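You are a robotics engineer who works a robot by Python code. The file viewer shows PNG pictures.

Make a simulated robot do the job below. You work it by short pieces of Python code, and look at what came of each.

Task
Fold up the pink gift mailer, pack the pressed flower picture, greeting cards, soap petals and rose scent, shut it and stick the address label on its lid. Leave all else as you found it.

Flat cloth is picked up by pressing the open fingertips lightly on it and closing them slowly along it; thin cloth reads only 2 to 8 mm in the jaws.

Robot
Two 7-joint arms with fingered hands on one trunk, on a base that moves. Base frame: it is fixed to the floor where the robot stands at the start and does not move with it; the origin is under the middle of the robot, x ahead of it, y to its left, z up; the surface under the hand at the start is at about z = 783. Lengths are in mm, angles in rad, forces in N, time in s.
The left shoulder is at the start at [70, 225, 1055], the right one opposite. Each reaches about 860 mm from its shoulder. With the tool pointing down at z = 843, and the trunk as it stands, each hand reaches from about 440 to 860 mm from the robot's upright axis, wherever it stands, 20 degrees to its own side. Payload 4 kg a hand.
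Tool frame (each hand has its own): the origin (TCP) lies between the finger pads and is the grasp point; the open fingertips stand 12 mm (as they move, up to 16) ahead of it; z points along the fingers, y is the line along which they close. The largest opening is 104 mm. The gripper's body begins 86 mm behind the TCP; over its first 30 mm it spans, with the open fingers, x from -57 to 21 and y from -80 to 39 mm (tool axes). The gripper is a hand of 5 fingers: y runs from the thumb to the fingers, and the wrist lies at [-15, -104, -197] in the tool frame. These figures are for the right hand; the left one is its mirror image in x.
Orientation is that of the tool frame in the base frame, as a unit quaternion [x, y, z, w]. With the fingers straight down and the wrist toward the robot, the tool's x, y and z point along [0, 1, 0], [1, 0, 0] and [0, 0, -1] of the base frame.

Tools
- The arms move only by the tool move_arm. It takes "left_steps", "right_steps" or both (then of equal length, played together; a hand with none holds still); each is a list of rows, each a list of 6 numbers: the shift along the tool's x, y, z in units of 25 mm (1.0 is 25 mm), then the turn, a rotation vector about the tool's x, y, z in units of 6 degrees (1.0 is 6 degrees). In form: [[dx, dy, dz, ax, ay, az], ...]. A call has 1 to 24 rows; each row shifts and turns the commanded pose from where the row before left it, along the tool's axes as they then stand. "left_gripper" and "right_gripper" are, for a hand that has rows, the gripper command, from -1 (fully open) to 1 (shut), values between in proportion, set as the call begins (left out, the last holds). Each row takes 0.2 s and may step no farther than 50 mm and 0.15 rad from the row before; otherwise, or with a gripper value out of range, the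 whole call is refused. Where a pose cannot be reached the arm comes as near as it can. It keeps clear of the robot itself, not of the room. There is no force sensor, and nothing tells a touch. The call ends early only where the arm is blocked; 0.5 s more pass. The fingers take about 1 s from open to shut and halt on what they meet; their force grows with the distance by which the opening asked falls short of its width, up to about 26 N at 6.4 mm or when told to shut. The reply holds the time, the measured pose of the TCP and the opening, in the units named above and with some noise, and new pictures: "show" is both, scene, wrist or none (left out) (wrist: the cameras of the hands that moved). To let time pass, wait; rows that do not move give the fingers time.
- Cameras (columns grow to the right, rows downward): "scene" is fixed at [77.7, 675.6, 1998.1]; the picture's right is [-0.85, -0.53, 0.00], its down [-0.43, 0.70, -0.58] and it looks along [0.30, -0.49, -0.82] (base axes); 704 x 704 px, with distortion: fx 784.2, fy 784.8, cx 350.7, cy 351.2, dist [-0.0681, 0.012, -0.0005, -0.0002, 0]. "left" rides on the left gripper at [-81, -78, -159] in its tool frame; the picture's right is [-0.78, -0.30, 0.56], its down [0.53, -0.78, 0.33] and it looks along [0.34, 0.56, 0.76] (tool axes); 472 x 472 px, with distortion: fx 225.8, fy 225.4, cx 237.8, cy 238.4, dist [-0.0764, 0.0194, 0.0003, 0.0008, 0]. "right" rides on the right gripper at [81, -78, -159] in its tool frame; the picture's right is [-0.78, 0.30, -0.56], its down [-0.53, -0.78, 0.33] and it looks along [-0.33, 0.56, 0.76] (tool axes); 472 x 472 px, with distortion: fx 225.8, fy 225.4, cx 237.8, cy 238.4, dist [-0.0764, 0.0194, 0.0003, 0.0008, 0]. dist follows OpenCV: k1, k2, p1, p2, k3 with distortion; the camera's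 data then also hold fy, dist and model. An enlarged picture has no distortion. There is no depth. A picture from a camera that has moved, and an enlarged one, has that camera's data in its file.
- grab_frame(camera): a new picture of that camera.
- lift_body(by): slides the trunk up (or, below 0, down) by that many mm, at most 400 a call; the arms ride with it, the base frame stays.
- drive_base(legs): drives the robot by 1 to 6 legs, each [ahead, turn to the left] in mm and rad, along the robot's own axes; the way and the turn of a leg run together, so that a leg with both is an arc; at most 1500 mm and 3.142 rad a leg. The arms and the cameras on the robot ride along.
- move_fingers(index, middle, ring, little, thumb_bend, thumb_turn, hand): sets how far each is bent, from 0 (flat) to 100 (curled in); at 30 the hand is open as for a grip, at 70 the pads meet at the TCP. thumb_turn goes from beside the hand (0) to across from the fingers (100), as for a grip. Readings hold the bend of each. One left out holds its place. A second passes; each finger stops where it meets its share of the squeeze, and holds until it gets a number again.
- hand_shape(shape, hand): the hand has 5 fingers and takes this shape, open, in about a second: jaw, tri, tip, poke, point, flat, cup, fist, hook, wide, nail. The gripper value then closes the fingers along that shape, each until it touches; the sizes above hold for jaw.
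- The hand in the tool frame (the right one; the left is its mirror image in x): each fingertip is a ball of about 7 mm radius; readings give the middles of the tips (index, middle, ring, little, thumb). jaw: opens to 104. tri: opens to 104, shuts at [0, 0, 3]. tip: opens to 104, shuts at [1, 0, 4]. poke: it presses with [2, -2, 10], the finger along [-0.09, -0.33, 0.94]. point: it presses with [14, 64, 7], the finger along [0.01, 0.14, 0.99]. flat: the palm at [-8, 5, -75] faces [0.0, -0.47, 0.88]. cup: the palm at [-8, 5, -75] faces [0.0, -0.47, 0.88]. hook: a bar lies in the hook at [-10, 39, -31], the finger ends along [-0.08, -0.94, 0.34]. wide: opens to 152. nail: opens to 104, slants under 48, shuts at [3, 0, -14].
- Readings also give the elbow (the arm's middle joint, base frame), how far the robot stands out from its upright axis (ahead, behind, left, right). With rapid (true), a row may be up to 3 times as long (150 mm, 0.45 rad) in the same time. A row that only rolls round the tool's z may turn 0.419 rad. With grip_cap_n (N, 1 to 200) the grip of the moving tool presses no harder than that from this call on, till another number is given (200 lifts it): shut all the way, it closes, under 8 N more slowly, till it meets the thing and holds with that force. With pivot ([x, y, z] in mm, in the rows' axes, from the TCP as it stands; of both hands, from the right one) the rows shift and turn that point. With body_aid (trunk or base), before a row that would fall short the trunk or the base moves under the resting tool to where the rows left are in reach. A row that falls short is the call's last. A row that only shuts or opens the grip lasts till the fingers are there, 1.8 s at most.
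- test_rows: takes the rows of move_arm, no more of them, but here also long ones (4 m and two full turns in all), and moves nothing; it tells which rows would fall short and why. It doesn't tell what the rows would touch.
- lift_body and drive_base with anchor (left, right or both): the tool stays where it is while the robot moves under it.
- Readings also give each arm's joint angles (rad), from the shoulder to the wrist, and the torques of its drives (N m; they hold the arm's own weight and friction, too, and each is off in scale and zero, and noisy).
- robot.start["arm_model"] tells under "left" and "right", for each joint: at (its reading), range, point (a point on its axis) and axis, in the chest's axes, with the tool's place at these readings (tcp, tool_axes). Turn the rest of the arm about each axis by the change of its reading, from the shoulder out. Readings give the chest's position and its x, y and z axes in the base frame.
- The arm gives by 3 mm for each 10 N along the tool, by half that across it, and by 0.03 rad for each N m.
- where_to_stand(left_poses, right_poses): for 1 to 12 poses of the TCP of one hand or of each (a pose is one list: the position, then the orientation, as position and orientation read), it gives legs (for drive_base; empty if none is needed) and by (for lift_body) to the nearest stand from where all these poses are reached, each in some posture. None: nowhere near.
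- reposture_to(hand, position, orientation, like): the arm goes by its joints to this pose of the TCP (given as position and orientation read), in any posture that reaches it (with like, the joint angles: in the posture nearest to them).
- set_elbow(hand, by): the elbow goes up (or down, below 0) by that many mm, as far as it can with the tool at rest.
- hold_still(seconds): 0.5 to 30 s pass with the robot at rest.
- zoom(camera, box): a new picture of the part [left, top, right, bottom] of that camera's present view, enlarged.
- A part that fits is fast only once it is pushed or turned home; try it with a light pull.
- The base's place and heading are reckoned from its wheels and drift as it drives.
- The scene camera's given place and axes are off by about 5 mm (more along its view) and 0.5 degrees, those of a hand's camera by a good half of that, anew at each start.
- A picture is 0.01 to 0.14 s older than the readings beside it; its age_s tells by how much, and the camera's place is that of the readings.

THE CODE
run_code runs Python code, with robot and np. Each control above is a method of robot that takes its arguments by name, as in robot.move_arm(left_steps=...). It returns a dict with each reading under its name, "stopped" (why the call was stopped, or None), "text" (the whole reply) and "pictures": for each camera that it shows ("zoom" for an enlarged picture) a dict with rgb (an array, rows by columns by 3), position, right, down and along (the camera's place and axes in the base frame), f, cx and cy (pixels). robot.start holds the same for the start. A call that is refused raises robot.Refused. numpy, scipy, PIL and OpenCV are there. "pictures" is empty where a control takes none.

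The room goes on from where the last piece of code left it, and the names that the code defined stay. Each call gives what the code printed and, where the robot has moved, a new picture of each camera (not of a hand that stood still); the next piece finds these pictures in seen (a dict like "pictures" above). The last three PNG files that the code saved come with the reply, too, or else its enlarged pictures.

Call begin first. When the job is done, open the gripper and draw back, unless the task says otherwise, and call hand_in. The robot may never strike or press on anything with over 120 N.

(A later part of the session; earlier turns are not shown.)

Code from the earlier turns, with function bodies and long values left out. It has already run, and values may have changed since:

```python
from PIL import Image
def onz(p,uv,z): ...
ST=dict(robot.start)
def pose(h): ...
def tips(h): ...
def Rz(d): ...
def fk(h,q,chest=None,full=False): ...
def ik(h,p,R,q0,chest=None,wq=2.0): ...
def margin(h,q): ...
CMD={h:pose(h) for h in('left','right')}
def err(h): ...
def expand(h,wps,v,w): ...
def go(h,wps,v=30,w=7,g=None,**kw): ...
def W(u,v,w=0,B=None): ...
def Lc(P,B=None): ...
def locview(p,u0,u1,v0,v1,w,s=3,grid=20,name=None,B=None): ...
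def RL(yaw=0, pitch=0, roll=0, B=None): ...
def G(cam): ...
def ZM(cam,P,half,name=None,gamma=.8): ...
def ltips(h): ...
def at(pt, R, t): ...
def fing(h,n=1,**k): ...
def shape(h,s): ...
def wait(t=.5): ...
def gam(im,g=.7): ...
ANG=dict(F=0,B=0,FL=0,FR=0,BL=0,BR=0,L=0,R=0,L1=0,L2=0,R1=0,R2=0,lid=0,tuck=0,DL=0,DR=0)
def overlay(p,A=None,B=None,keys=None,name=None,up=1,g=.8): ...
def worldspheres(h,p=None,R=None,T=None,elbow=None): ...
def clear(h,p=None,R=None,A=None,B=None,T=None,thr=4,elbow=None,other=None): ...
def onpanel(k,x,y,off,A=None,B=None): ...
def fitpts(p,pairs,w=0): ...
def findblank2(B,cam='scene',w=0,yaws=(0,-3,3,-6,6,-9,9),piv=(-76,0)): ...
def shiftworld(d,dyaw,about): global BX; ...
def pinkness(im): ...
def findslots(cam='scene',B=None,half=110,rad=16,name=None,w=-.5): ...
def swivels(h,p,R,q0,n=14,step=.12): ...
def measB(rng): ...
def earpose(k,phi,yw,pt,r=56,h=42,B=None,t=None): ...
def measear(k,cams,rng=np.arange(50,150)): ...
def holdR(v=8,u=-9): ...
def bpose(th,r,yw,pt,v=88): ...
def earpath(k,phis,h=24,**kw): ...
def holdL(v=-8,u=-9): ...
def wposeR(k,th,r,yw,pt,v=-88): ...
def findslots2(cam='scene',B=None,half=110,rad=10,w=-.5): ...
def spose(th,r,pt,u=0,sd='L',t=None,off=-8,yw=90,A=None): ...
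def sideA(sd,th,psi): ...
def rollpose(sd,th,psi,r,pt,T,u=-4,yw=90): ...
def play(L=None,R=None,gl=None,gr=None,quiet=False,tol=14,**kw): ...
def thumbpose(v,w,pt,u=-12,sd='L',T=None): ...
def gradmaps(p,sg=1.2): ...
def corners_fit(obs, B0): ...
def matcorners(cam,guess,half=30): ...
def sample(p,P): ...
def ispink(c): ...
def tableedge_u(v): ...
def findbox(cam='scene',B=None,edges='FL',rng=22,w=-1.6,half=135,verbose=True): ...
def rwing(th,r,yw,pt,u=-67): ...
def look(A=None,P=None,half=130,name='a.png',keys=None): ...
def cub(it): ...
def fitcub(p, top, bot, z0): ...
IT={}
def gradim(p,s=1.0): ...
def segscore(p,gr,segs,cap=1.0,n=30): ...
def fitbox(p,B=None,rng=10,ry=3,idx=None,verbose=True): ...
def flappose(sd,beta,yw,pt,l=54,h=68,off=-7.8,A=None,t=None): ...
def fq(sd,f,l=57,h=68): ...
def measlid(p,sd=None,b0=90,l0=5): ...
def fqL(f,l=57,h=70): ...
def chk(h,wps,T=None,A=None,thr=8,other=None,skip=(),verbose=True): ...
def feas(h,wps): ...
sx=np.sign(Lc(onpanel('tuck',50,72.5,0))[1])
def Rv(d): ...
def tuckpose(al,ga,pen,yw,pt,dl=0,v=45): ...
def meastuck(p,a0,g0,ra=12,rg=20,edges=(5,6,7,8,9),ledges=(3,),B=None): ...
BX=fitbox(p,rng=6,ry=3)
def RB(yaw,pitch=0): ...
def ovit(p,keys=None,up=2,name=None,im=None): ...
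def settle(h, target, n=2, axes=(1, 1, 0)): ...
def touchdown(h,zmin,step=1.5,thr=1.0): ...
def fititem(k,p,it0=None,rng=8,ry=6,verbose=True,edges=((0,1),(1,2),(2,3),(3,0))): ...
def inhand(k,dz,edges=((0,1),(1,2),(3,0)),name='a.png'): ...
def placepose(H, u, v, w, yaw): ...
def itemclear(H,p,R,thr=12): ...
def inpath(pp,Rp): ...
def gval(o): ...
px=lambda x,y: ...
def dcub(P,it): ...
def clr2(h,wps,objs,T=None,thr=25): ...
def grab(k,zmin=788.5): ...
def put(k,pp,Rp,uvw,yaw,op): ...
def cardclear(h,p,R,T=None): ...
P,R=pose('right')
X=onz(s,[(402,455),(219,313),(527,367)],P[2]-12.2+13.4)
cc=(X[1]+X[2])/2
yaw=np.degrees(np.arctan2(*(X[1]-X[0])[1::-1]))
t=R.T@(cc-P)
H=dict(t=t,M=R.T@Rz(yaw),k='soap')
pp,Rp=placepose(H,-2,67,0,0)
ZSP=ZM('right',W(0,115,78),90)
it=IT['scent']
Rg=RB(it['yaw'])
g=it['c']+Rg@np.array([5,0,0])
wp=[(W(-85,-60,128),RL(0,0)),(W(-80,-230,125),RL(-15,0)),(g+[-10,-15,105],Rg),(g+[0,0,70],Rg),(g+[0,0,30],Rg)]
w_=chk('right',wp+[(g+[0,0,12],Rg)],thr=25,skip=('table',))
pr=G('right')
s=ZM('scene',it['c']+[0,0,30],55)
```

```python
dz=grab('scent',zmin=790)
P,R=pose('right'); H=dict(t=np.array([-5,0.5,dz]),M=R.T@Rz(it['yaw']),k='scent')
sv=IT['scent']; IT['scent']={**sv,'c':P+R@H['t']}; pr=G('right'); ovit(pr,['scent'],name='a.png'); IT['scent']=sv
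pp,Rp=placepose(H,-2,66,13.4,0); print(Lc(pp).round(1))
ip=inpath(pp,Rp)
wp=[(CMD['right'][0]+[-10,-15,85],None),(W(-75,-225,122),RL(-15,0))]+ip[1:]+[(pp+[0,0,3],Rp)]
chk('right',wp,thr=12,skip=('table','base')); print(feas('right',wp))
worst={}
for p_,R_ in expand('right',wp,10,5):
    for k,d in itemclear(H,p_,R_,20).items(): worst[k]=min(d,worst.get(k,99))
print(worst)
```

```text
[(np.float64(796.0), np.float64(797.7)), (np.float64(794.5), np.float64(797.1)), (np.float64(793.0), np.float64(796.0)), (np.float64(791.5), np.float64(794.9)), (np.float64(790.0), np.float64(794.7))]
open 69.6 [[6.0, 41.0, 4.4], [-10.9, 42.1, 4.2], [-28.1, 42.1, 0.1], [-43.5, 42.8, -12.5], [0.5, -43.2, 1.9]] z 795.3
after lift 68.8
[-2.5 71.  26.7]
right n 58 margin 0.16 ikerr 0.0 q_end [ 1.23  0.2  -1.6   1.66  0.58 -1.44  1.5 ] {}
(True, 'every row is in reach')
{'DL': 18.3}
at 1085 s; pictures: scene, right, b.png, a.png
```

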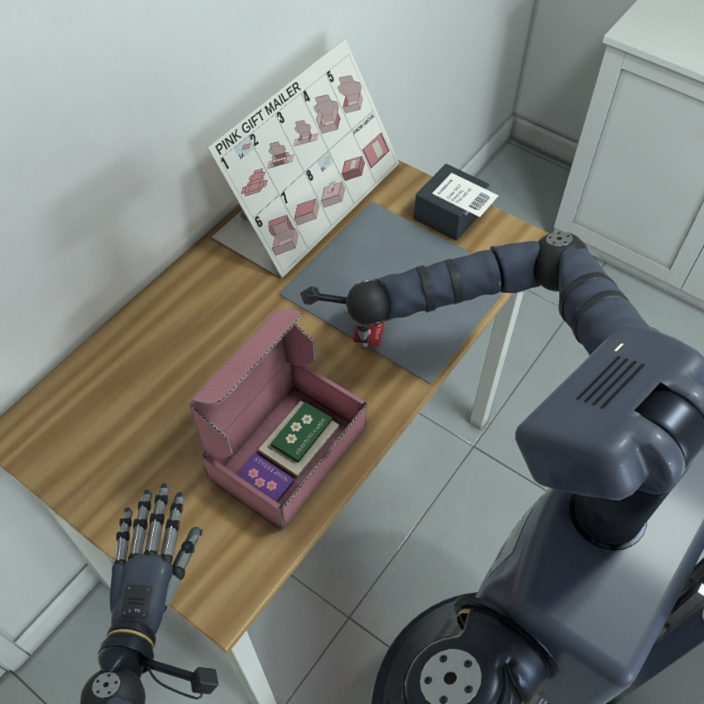

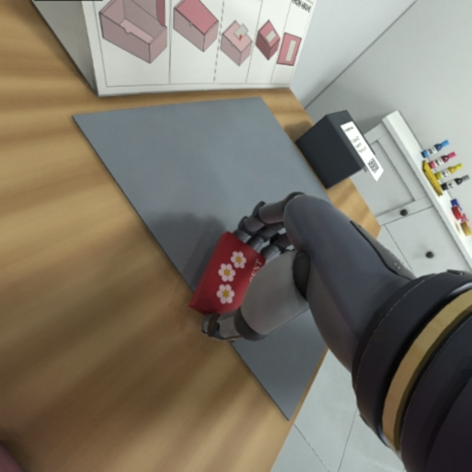

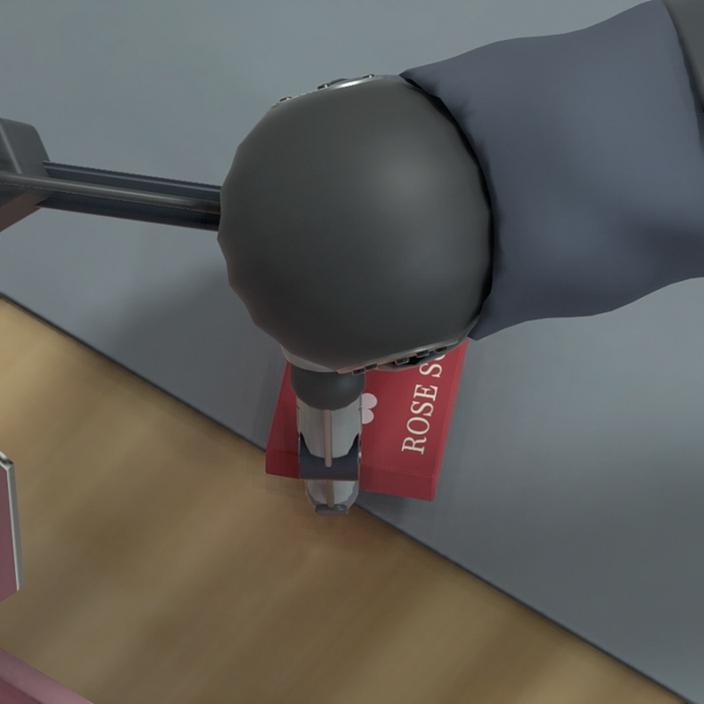

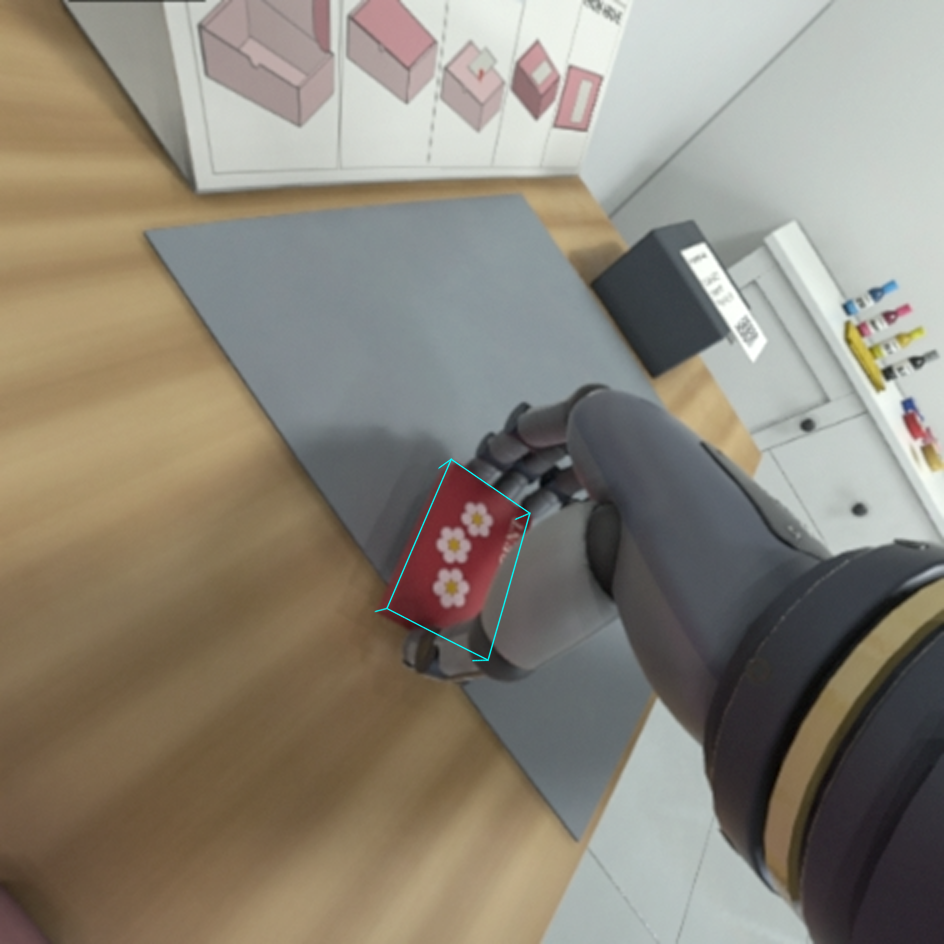

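```python
go('right',wp[:-1],v=15,w=4); print(ST['right_opening']); assert ST['right_opening']>60
put('scent',pp,Rp,(-2,66,13.4),0,88)
go('right',[(W(-85,-120,135),RL(0,0))],v=18)
s=ZM('scene',W(0,0,60),130,'b.png'); b=fitbox(s,rng=3,ry=1.5)
```

```text
right loc [-2.1 68.5 70.9] err [ 0.2 -2.5  0.9] [-0.1  0.1 -0.3] open 69.3 q [ 1.28  0.21 -1.54  1.7   0.64 -1.51  1.47] marg 0.5 elb [ 330.  -56. 1055.]
69.3
[(np.float64(812.2), np.float64(812.6)), (np.float64(810.7), np.float64(812.0)), (np.float64(809.2), np.float64(809.4)), (np.float64(807.7), np.float64(808.7)), (np.float64(806.2), np.float64(808.3)), (np.float64(804.7), np.float64(807.7))]
87.5 [[47.3, 75.8, 21.3], [47.2, 57.6, 22.0], [48.1, 40.4, 25.6], [-56.6, 69.4, 22.1]]
right loc [-75.4  71.2 124.1] err [-0.9  0.3  2.1] [-0.1 -0.2 -0.1] open 87.5 q [ 1.33  0.22 -1.49  1.98  0.71 -1.75  1.61] marg 0.26 elb [ 335.  -56. 1071.]
right loc [ -84.5 -121.5  136.7] err [ 0.4 -1.5  1.7] [-0.2 -0.1 -0.2] open 87.5 q [ 1.3   0.88 -1.41  2.33  0.78 -1.54  1.38] marg 0.19 elb [ 223. -238. 1093.]
fit [-2.   0.4 -0.1] [505.6 185.1 782. ] -3.23 [0.6 0.6 0.6 0.7 0.7 0.7 0.8 0.6 0.7 0.6 0.6 0.6 0.6 0.3]
at 1109 s; pictures: scene, right, a.png, b.png
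```

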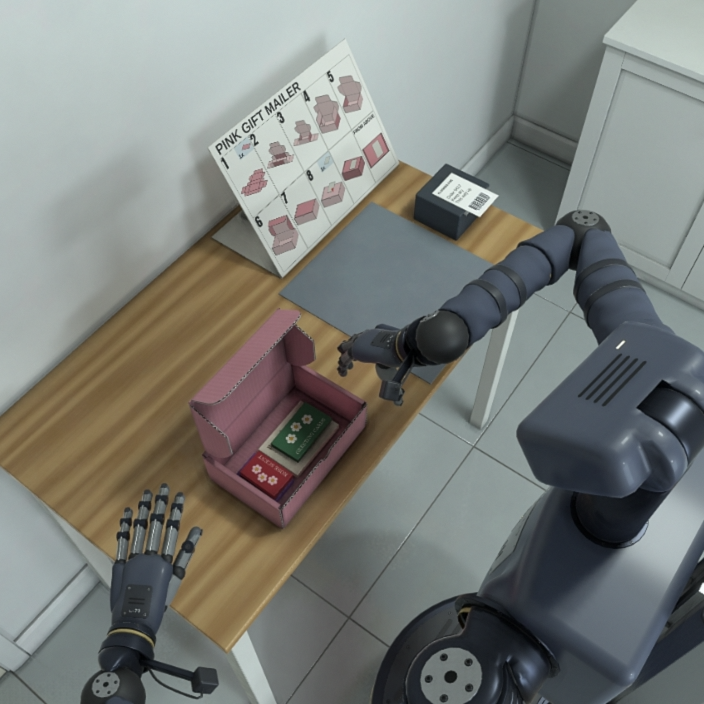

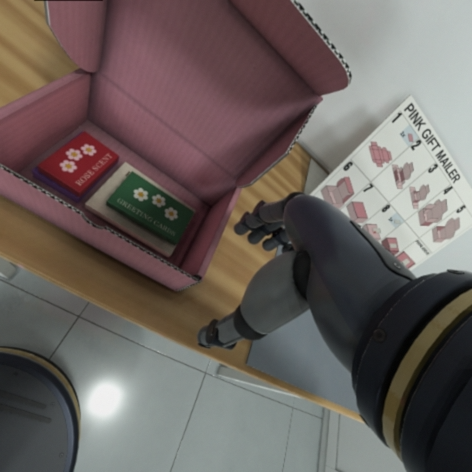

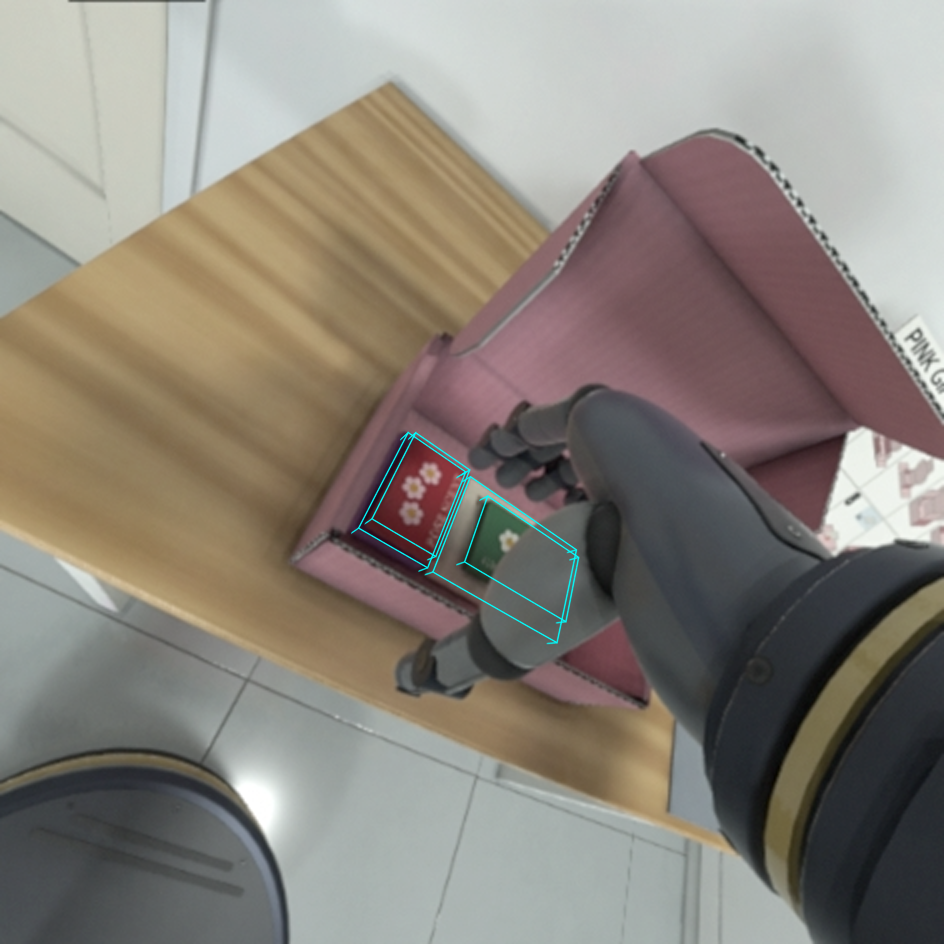

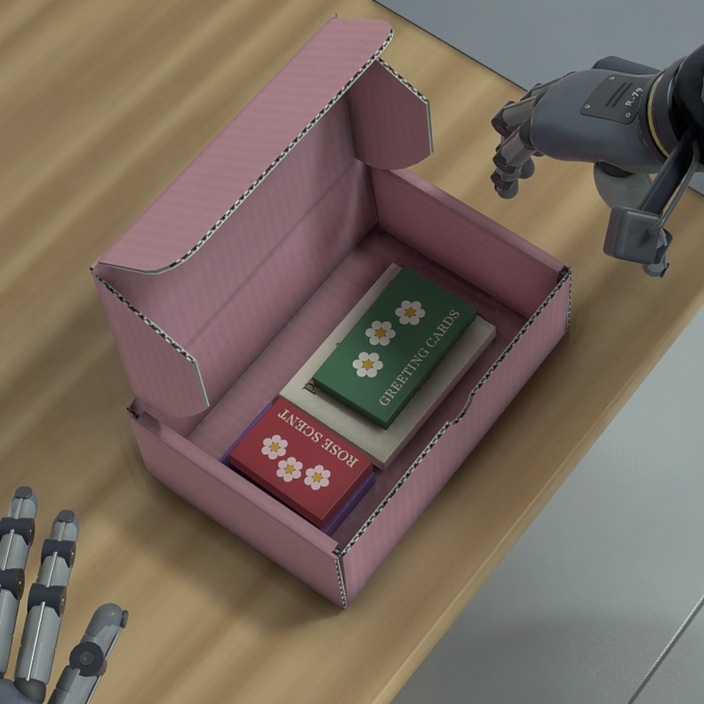

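```python
BX=dict(c=(BX['c']+b['c'])/2,yaw=-3.2)
print(meastuck(s,-2,60,5,9),measlid(s,'L',88,0),measlid(s,'R',94,0))
pr=G('right'); zr=ZM('right',W(0,-112,78),110)
a=locview(ZSP,-90,100,85,140,78.8,s=5,grid=10); b_=locview(zr,-90,100,-140,-85,78.8,s=5,grid=10)
z1=ZM('scene',W(0,115,78),60); z2=ZM('scene',W(0,-115,78),60)
c_=locview(z1,-90,100,85,140,78.8,s=5,grid=10); d_=locview(z2,-90,100,-140,-85,78.8,s=5,grid=10)
Image.fromarray(gam(np.hstack([a,c_,d_,b_]),.6)).save('a.png')
overlay(pr,name='b.png',up=2)
```

```text
[(4.87, np.float64(-2.0), np.float64(60.0)), (4.84, np.float64(-2.0), np.float64(61.5)), (4.67, np.float64(-2.0), np.float64(63.0))] [[(-2.0, 1.18), (-12.0, 0.39)], [(88.0, 0.77), (73.0, 0.35)]] [[(-2.0, 1.18), (-12.0, 0.39)], [(96.0, 1.1), (119.0, 0.2)]]
at 1109 s; pictures: a.png, b.png
```

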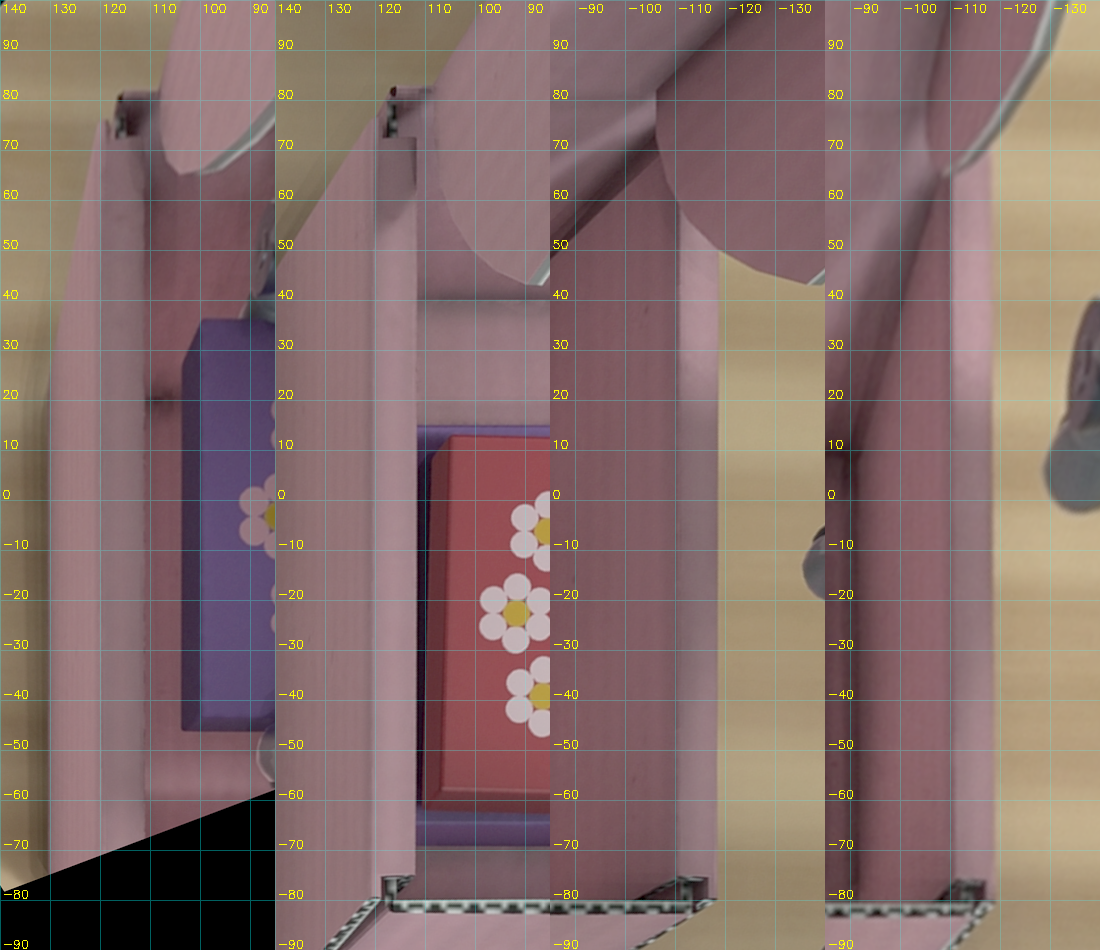

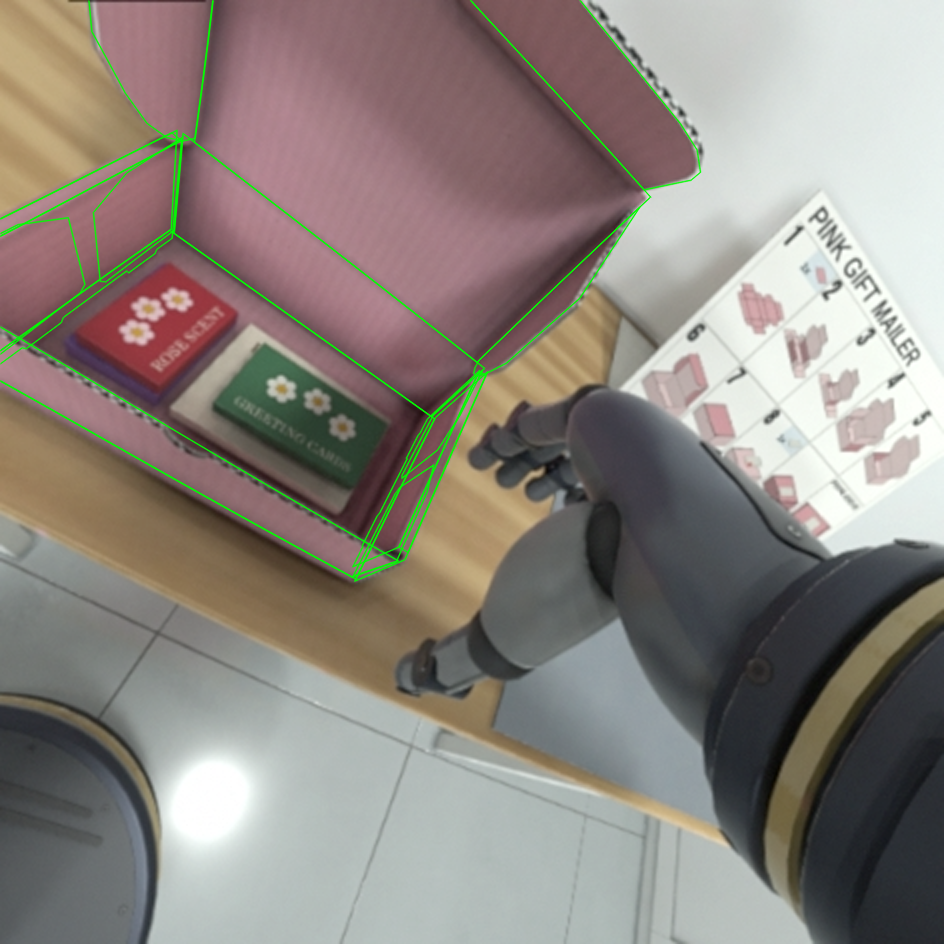

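```python
ANG.update(B=87.5,lid=-1,tuck=61,F=86.5,DR=96,DL=88)
shape('left','point'); fing('left',index=0); fing('left',index=0); TpL=np.array(ST['left_fingertips']); tL=TpL[0]; print(TpL[[0,4]])
Rb=RL(-90,16); pb=lambda u,v,w:(at(W(u,v,w),Rb,tL),Rb)
wpL=[(W(40,300,90),RL(-80,24)),pb(100,170,50),pb(98,74,45),pb(89,74,45)]
chk('left',wpL,thr=14); print(feas('left',wpL))
fing('right',index=5,middle=8,ring=10,little=15,thumb_bend=40); fing('right',index=5); TT=np.array(ST['right_fingertips']); print(TT)
tt=TT[4]
def thumbtuck(al,ga,l,pt,yw=12,v=50,off=-8.5,du=0):
    R=RL(yw,pt); return at(onpanel('tuck',sx*v,l,off,{'lid':al,'tuck':ga})+Rz(BX['yaw'])@np.array([du,0,0]),R,tt),R
CP=[(-1,61,60,0),(6,69,59,2),(16,76,57,6),(26,82,55,12),(36,88,53,19),(46,95,51,27),(54,101,50,33),(60,104,49,37),(65,104,49,40),(69,102,49,41)]
oth=worldspheres('left',*pb(89,74,45),TpL)
q=np.array(ST['right_joint angles'])
for f in CP:
    p,R=thumbtuck(*f); q,e=ik('right',p,R,q); A={'lid':f[0],'tuck':f[1]}; J=fk('right',q,None,True)[2]
    print(f,Lc(p+R@tt).round(0),'tip',Lc(onpanel('tuck',0,72.5,0,A)).round(0)[[0,2]],q.round(2),round(e,1),margin('right',q).min().round(2),clear('right',p,R,A,T=TT,other=oth,thr=12,elbow=J[3]))
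```

```text
[[-12.3  97.6 -24.2]
 [-17.7  30.5 -26.2]]
left n 30 margin 0.29 ikerr 0.1 q_end [ 1.23  0.47 -1.61  0.71 -0.62  1.13  1.44] {'index2-B': (2.1, 29), 'index1-B': (2.1, 29), 'index1-BL': (2.1, 29), 'indexT-B': (2.6, 29), 'index2-BL': (2.6, 29), 'index1-L': (3.7, 29), 'index2-L': (4.6, 29), 'index1-L2': (8.5, 29)}
(True, 'every row is in reach')
[[ 10.3  89.1 -17. ]
 [-10.9  95.6  -9.4]
 [-30.2  84.  -11.8]
 [-44.5  56.8 -19.4]
 [  3.2 -61.6   0.5]]
(-1, 61, 60, 0) [ 43.  50. 266.] tip [ 28. 266.] [ 1.59  0.16 -1.29  1.31  1.02 -1.43  0.86] 0.1 0.56 {'thumbT-tuck': 0.7}
(6, 69, 59, 2) [ 17.  50. 253.] tip [  2. 249.] [ 1.56  0.22 -1.3   1.48  0.97 -1.45  0.97] 0.0 0.56 {'thumbT-tuck': 0.7}
(16, 76, 57, 6) [-12.  50. 232.] tip [-27. 224.] [ 1.51  0.28 -1.33  1.68  0.86 -1.47  1.11] 0.0 0.54 {'thumbT-tuck': 0.7}
(26, 82, 55, 12) [-35.  50. 208.] tip [-50. 195.] [ 1.46  0.33 -1.37  1.86  0.71 -1.48  1.24] 0.0 0.53 {'thumbT-tuck': 0.7}
(36, 88, 53, 19) [-52.  50. 182.] tip [-64. 164.] [ 1.4   0.36 -1.44  2.    0.5  -1.49  1.36] 0.0 0.51 {'thumbT-tuck': 0.7}
(46, 95, 51, 27) [-63.  50. 154.] tip [-71. 132.] [ 1.33  0.38 -1.53  2.1   0.24 -1.51  1.46] 0.0 0.41 {'thumbT-tuck': 0.7}
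(54, 101, 50, 33) [-68.  50. 130.] tip [-71. 106.] [ 1.27  0.39 -1.61  2.14  0.03 -1.52  1.53] 0.0 0.37 {'thumbT-tuck': 0.7}
(60, 104, 49, 37) [-70.  50. 114.] tip [-69.  89.] [ 1.23  0.4  -1.67  2.15 -0.12 -1.52  1.58] 0.0 0.37 {'thumbT-tuck': 0.7}
(65, 104, 49, 40) [-72.  50. 101.] tip [-70.  76.] [ 1.19  0.4  -1.72  2.14 -0.23 -1.53  1.61] 0.0 0.37 {'thumbT-tuck': 0.7}
(69, 102, 49, 41) [-75.  50.  91.] tip [-72.  66.] [ 1.17  0.4  -1.75  2.14 -0.28 -1.53  1.63] 0.0 0.38 {'thumbT-tuck': 0.7, 'thumbT-F': 6.9}
at 1116 s; pictures: scene, right, left
```

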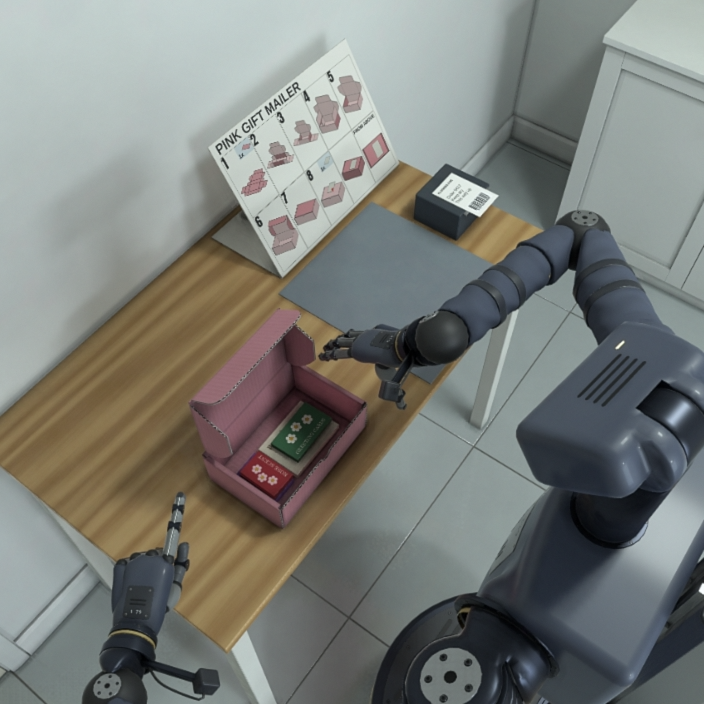

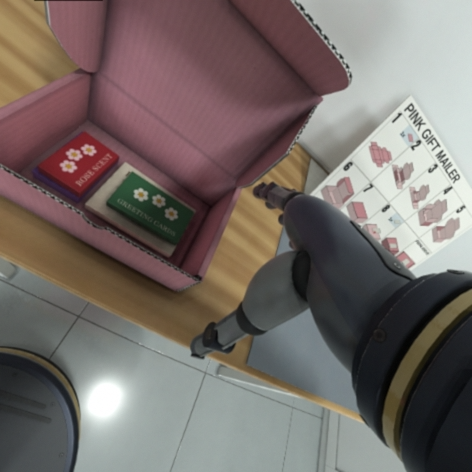

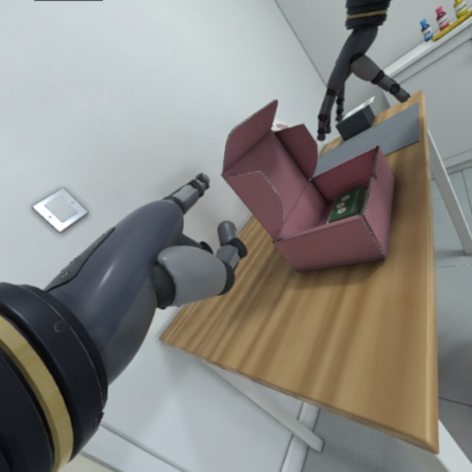

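```python
go('right',[(W(-120,-130,150),RL(0,0))],v=14,quiet=True)
fing('right',thumb_bend=43); TT=np.array(ST['right_fingertips']); tt=TT[4]; print(TT,ST['right_bend'])
go('left',wpL[:2],v=16,w=4,quiet=True); go('left',wpL[2:3],v=9,quiet=True); print(ltips('left')[0].round(1))
go('left',[(CMD['left'][0]+W(88.5,74,45)-tips('left')[0],None)],v=4); print(ltips('left')[[0,4]].round(1))
p,R=thumbtuck(*CP[0])
wp=[(W(-130,-100,250),RL(6,0)),(p+Rz(BX['yaw'])@np.array([-90,-20,45]),R),(p+Rz(BX['yaw'])@np.array([8,0,24]),R)]
w_=chk('right',wp,thr=20); print(feas('right',wp))
assert min([v[0] for v in w_.values()]+[20])>8
go('right',wp,v=18,w=4); print(ltips('right')[4].round(1))
_=look(ANG,P=W(30,30,170),half=140,keys=['base','F','lid','tuck','DL'])
```

```text
[[ 10.6  90.7 -18.8]
 [-11.5  96.4 -10.5]
 [-29.9  85.8 -12.8]
 [-45.1  59.  -19.6]
 [  0.4 -59.7   0.5]] [5.0, 8.0, 10.0, 27.0, 27.0, 99.0]
[99.9 74.4 46.2]
left loc [100.5 161.6  -6.2] err [1.6 0.8 0.1] [0.  0.3 0.2] open 54.4 q [ 1.22  0.48 -1.56  0.74 -0.67  1.13  1.48] marg 0.7 elb [ 358.  577. 1045.]
[[ 87.9  74.4  47.8]
 [ 83.  139.4  27.5]]
right n 36 margin 0.05 ikerr 0.0 q_end [ 1.67  0.15 -1.32  1.25  1.1  -1.42  0.84] {'middleT-tuck': (11.8, 15), 'ringT-tuck': (17.3, 15)}
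(True, 'every row is in reach')
right loc [109.4  61.  291.1] err [-0.1 -1.   0.3] [-0.2  0.3 -0.2] open 138.2 q [ 1.65  0.14 -1.3   1.25  1.08 -1.44  0.83] marg 0.54 elb [ 351.  -34. 1183.]
[ 50.1  49.2 290.2]
at 1131 s; pictures: scene, right, left, a.png
```

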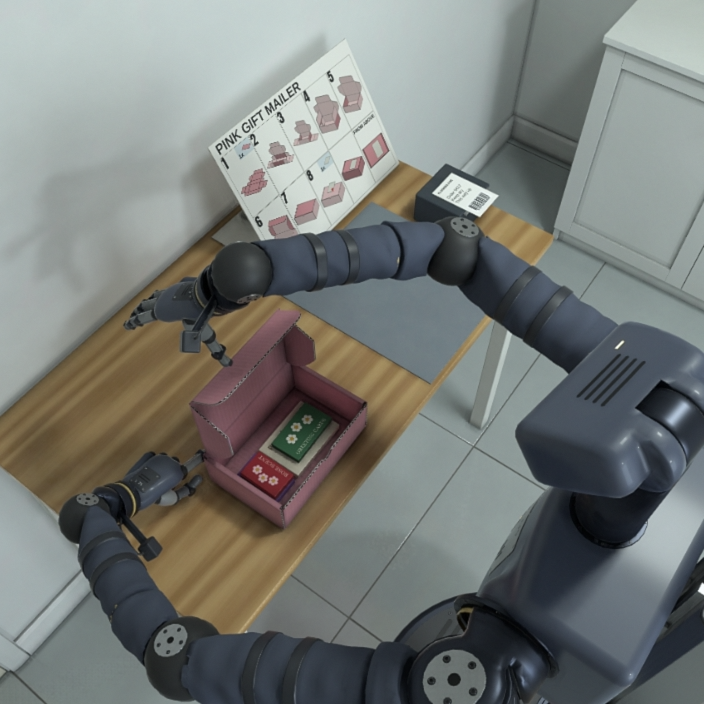

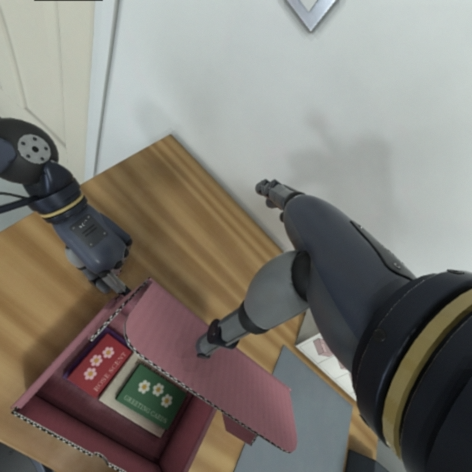

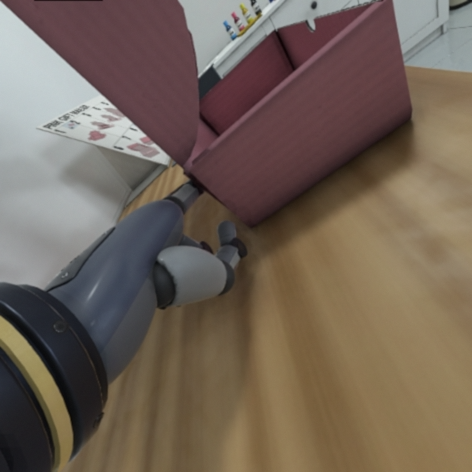

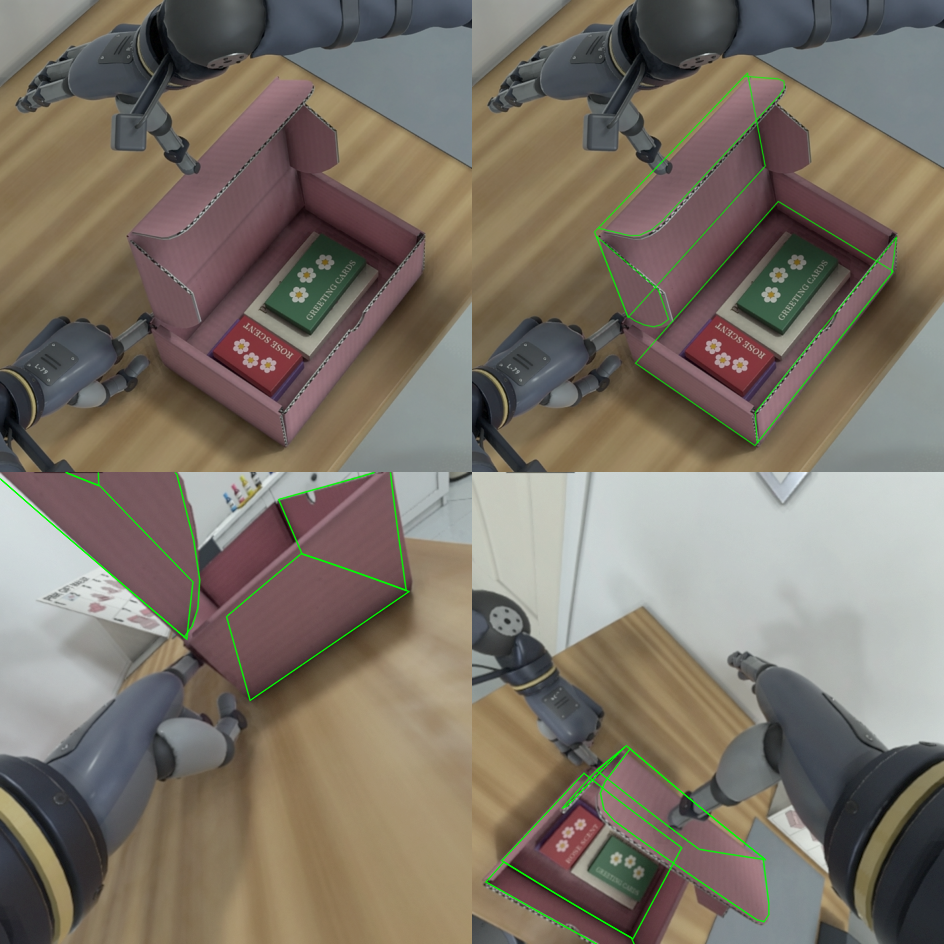

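```python
fing('right',thumb_bend=43); wait(.5); print(ST['right_bend'],ST['right_fingertips'][4])
s=ZM('scene',W(0,0,100),140); b=fitbox(s,rng=3,ry=1.5); BX=b
m=meastuck(s,-1,61,4,6); print(m)
TT=np.array(ST['right_fingertips']); tt=TT[4]; print(ltips('right')[4].round(1),ltips('left')[0].round(1))
overlay(s,{**ANG,'lid':m[0][1],'tuck':m[0][2]},name='a.png',up=1.3)
```

```text
[5.0, 8.0, 10.0, 22.0, 32.0, 100.0] [-0.2, -58.8, 1.8]
fit [-0.9 -0.   0.1] [505.6 184.9 782. ] -3.13 [0.6 0.6 0.6 0.7 0.7 0.7 0.8 0.6 0.7 0.4 0.6 0.6 0.6 0.3]
[(4.85, np.float64(0.0), np.float64(59.5)), (4.62, np.float64(0.0), np.float64(58.0)), (4.53, np.float64(1.0), np.float64(56.5))]
[ 52.7  48.4 289.7] [89.2 75.7 46.2]
at 1133 s; pictures: scene, a.png
```

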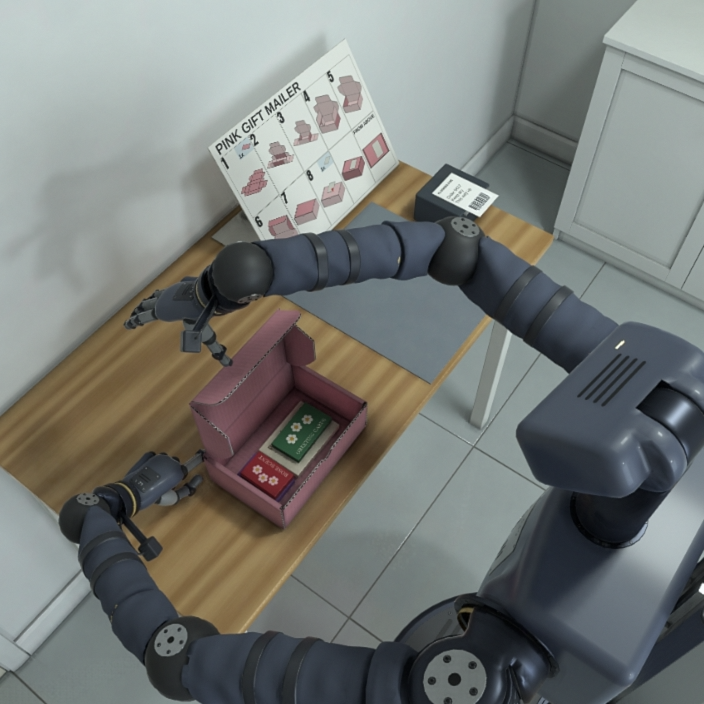

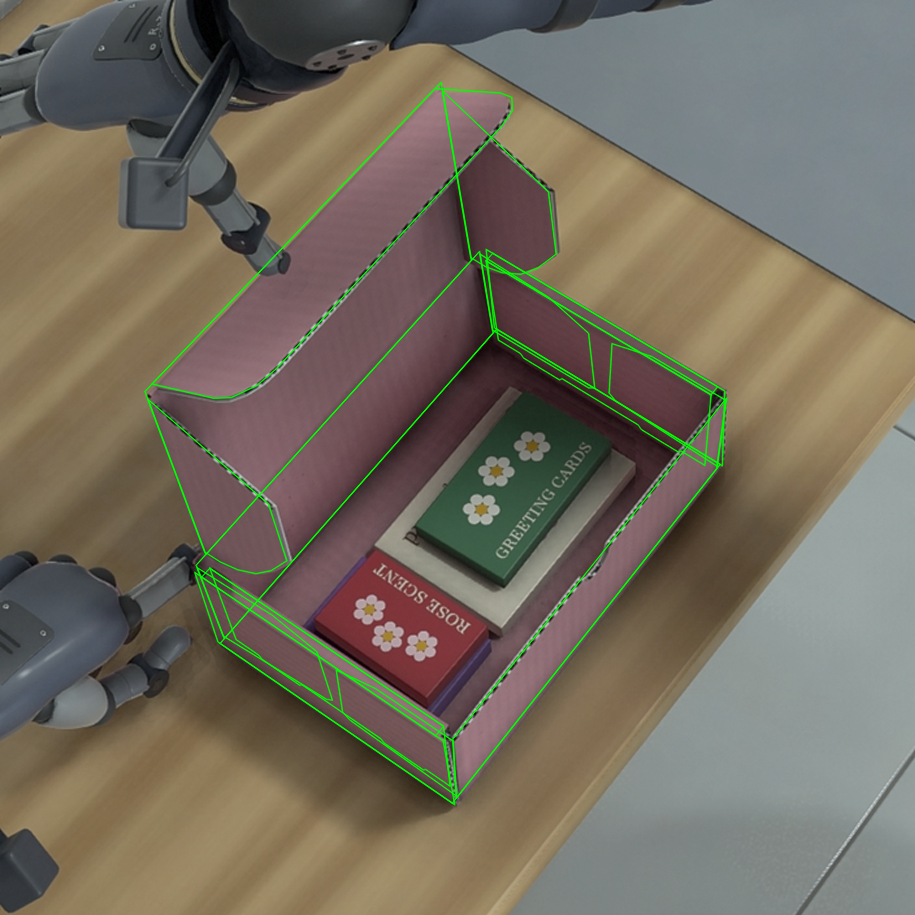

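```python
ANG.update(lid=0,tuck=60)
for i in range(4):
    fing('right',little=22,thumb_bend=40); b1=ST['right_fingertips'][4]; wait(.5); print(ST['right_bend'],b1,ST['right_fingertips'][4])
    if abs(ST['right_bend'][4]-40)<3: break
TT=np.array(ST['right_fingertips']); tt=TT[4]
CP=[(0,60,60,0),(6,69,59,2),(16,76,57,6),(26,82,55,12),(36,88,53,19),(46,95,51,27),(54,100,50,33),(60,103,49,37),(65,103,49,40),(69,101,49,41)]
cp=[thumbtuck(*f) for f in CP]
p,R=cp[0]
go('right',[(p+Rz(BX['yaw'])@np.array([4,0,8]),R)],v=6,quiet=True)
go('right',cp[:3],v=6,w=2); print(ltips('right')[4].round(1),ST['right_fingertips'][4])
s,l,r=look({**ANG,'lid':16,'tuck':76},P=W(0,20,150),half=140,keys=['base','F','lid','tuck','DL','DR'])
print(meastuck(s,16,76,8,12))
```

```text
[5.0, 8.0, 10.0, 25.0, 31.0, 99.0] [-0.2, -58.0, 2.0] [-0.8, -57.7, 2.5]
[5.0, 8.0, 10.0, 22.0, 22.0, 100.0] [0.0, -59.4, 1.3] [0.0, -59.4, 1.3]
[5.0, 8.0, 10.0, 22.0, 22.0, 100.0] [0.0, -59.4, 1.3] [0.0, -59.4, 1.3]
[5.0, 8.0, 10.0, 22.0, 32.0, 100.0] [-1.1, -59.2, 2.0] [-0.7, -58.6, 0.6]
right loc [ 44.4  61.1 241.3] err [-0.6 -1.7  2.6] [-0.3 -0.  -0.1] open 141.0 q [ 1.57  0.28 -1.38  1.69  0.91 -1.45  1.14] marg 0.56 elb [ 341.  -82. 1149.]
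[-17.8  47.6 235. ] [-0.4, -63.9, -0.4]
[(3.66, np.float64(20.0), np.float64(67.0)), (3.55, np.float64(20.0), np.float64(68.5)), (3.55, np.float64(20.0), np.float64(65.5))]
at 1145 s; pictures: scene, right, a.png
```

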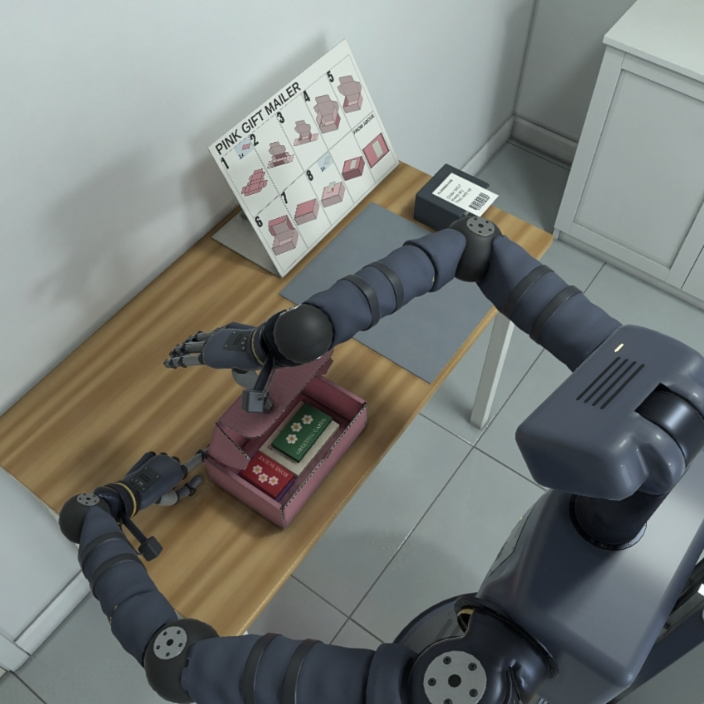

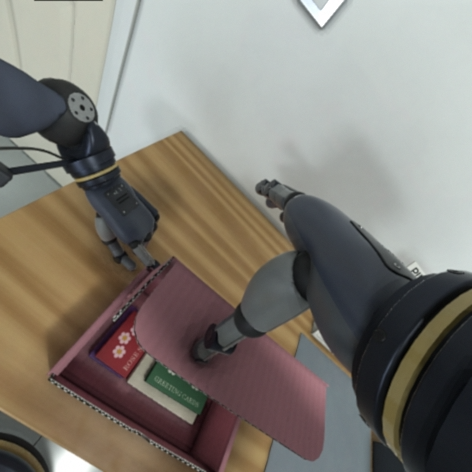

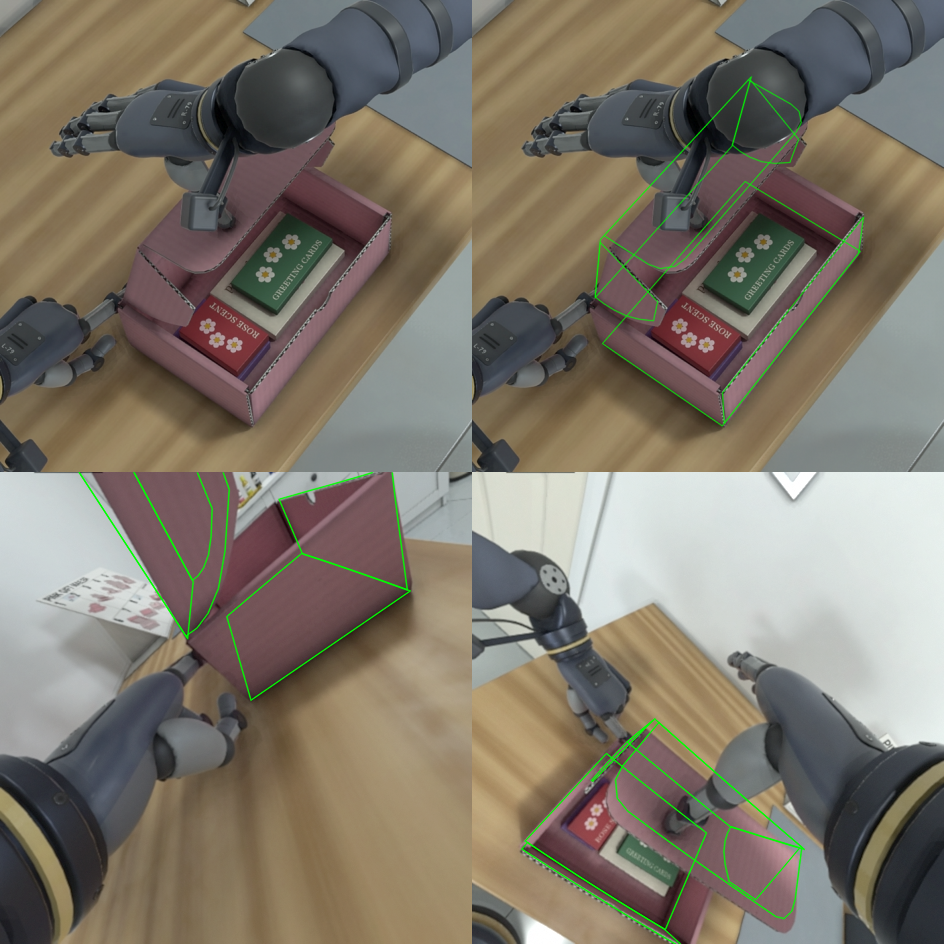

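```python
def thumbto(al,ga,l,pt,v=48,off=-9,sp=5,fb=1):
    R=RL(12,pt); tgt=onpanel('tuck',sx*v,l,off,{'lid':al,'tuck':ga})
    tn=np.array(ST['right_fingertips'][4]); e=pose('right')[0]-CMD['right'][0]
    go('right',[(at(tgt,R,tn)-e,R)],v=sp,w=2,quiet=True)
    for i in range(fb):
        d=tgt-tips('right')[4]
        if np.linalg.norm(d)>2: go('right',[(CMD['right'][0]+np.clip(d,-5,5),None)],v=3,quiet=True)
    print((al,ga),'thumb',ltips('right')[4].round(1),'tgt',Lc(tgt).round(1),ST['right_fingertips'][4],'err',err('right')[0].round(1))
thumbto(27,73,53,11,fb=0); thumbto(35,81,52,17,fb=0); thumbto(43,89,51,24)
s,l,r=look({**ANG,'lid':43,'tuck':89},P=W(0,20,110),half=120,keys=['base','F','lid','tuck','DL','DR'])
Image.fromarray(gam(ZM('scene',W(30,110,100),50)['rgb'],.7)).save('b.png')
```

```text
(27, 73) thumb [-35.   47.1 215.6] tgt [-35.8  48.  215.7] [-1.0, -63.7, 0.3] err [-0.3 -2.1  3.1]
(35, 81) thumb [-51.4  47.3 191.9] tgt [-51.7  48.  191.2] [-3.0, -64.4, -0.4] err [ 0.6 -0.6  3. ]
(43, 89) thumb [-63.7  48.1 165.4] tgt [-62.2  48.  165.8] [-2.1, -65.5, -0.6] err [ 0.4 -1.3  2.7]
at 1149 s; pictures: scene, right, a.png, b.png
```

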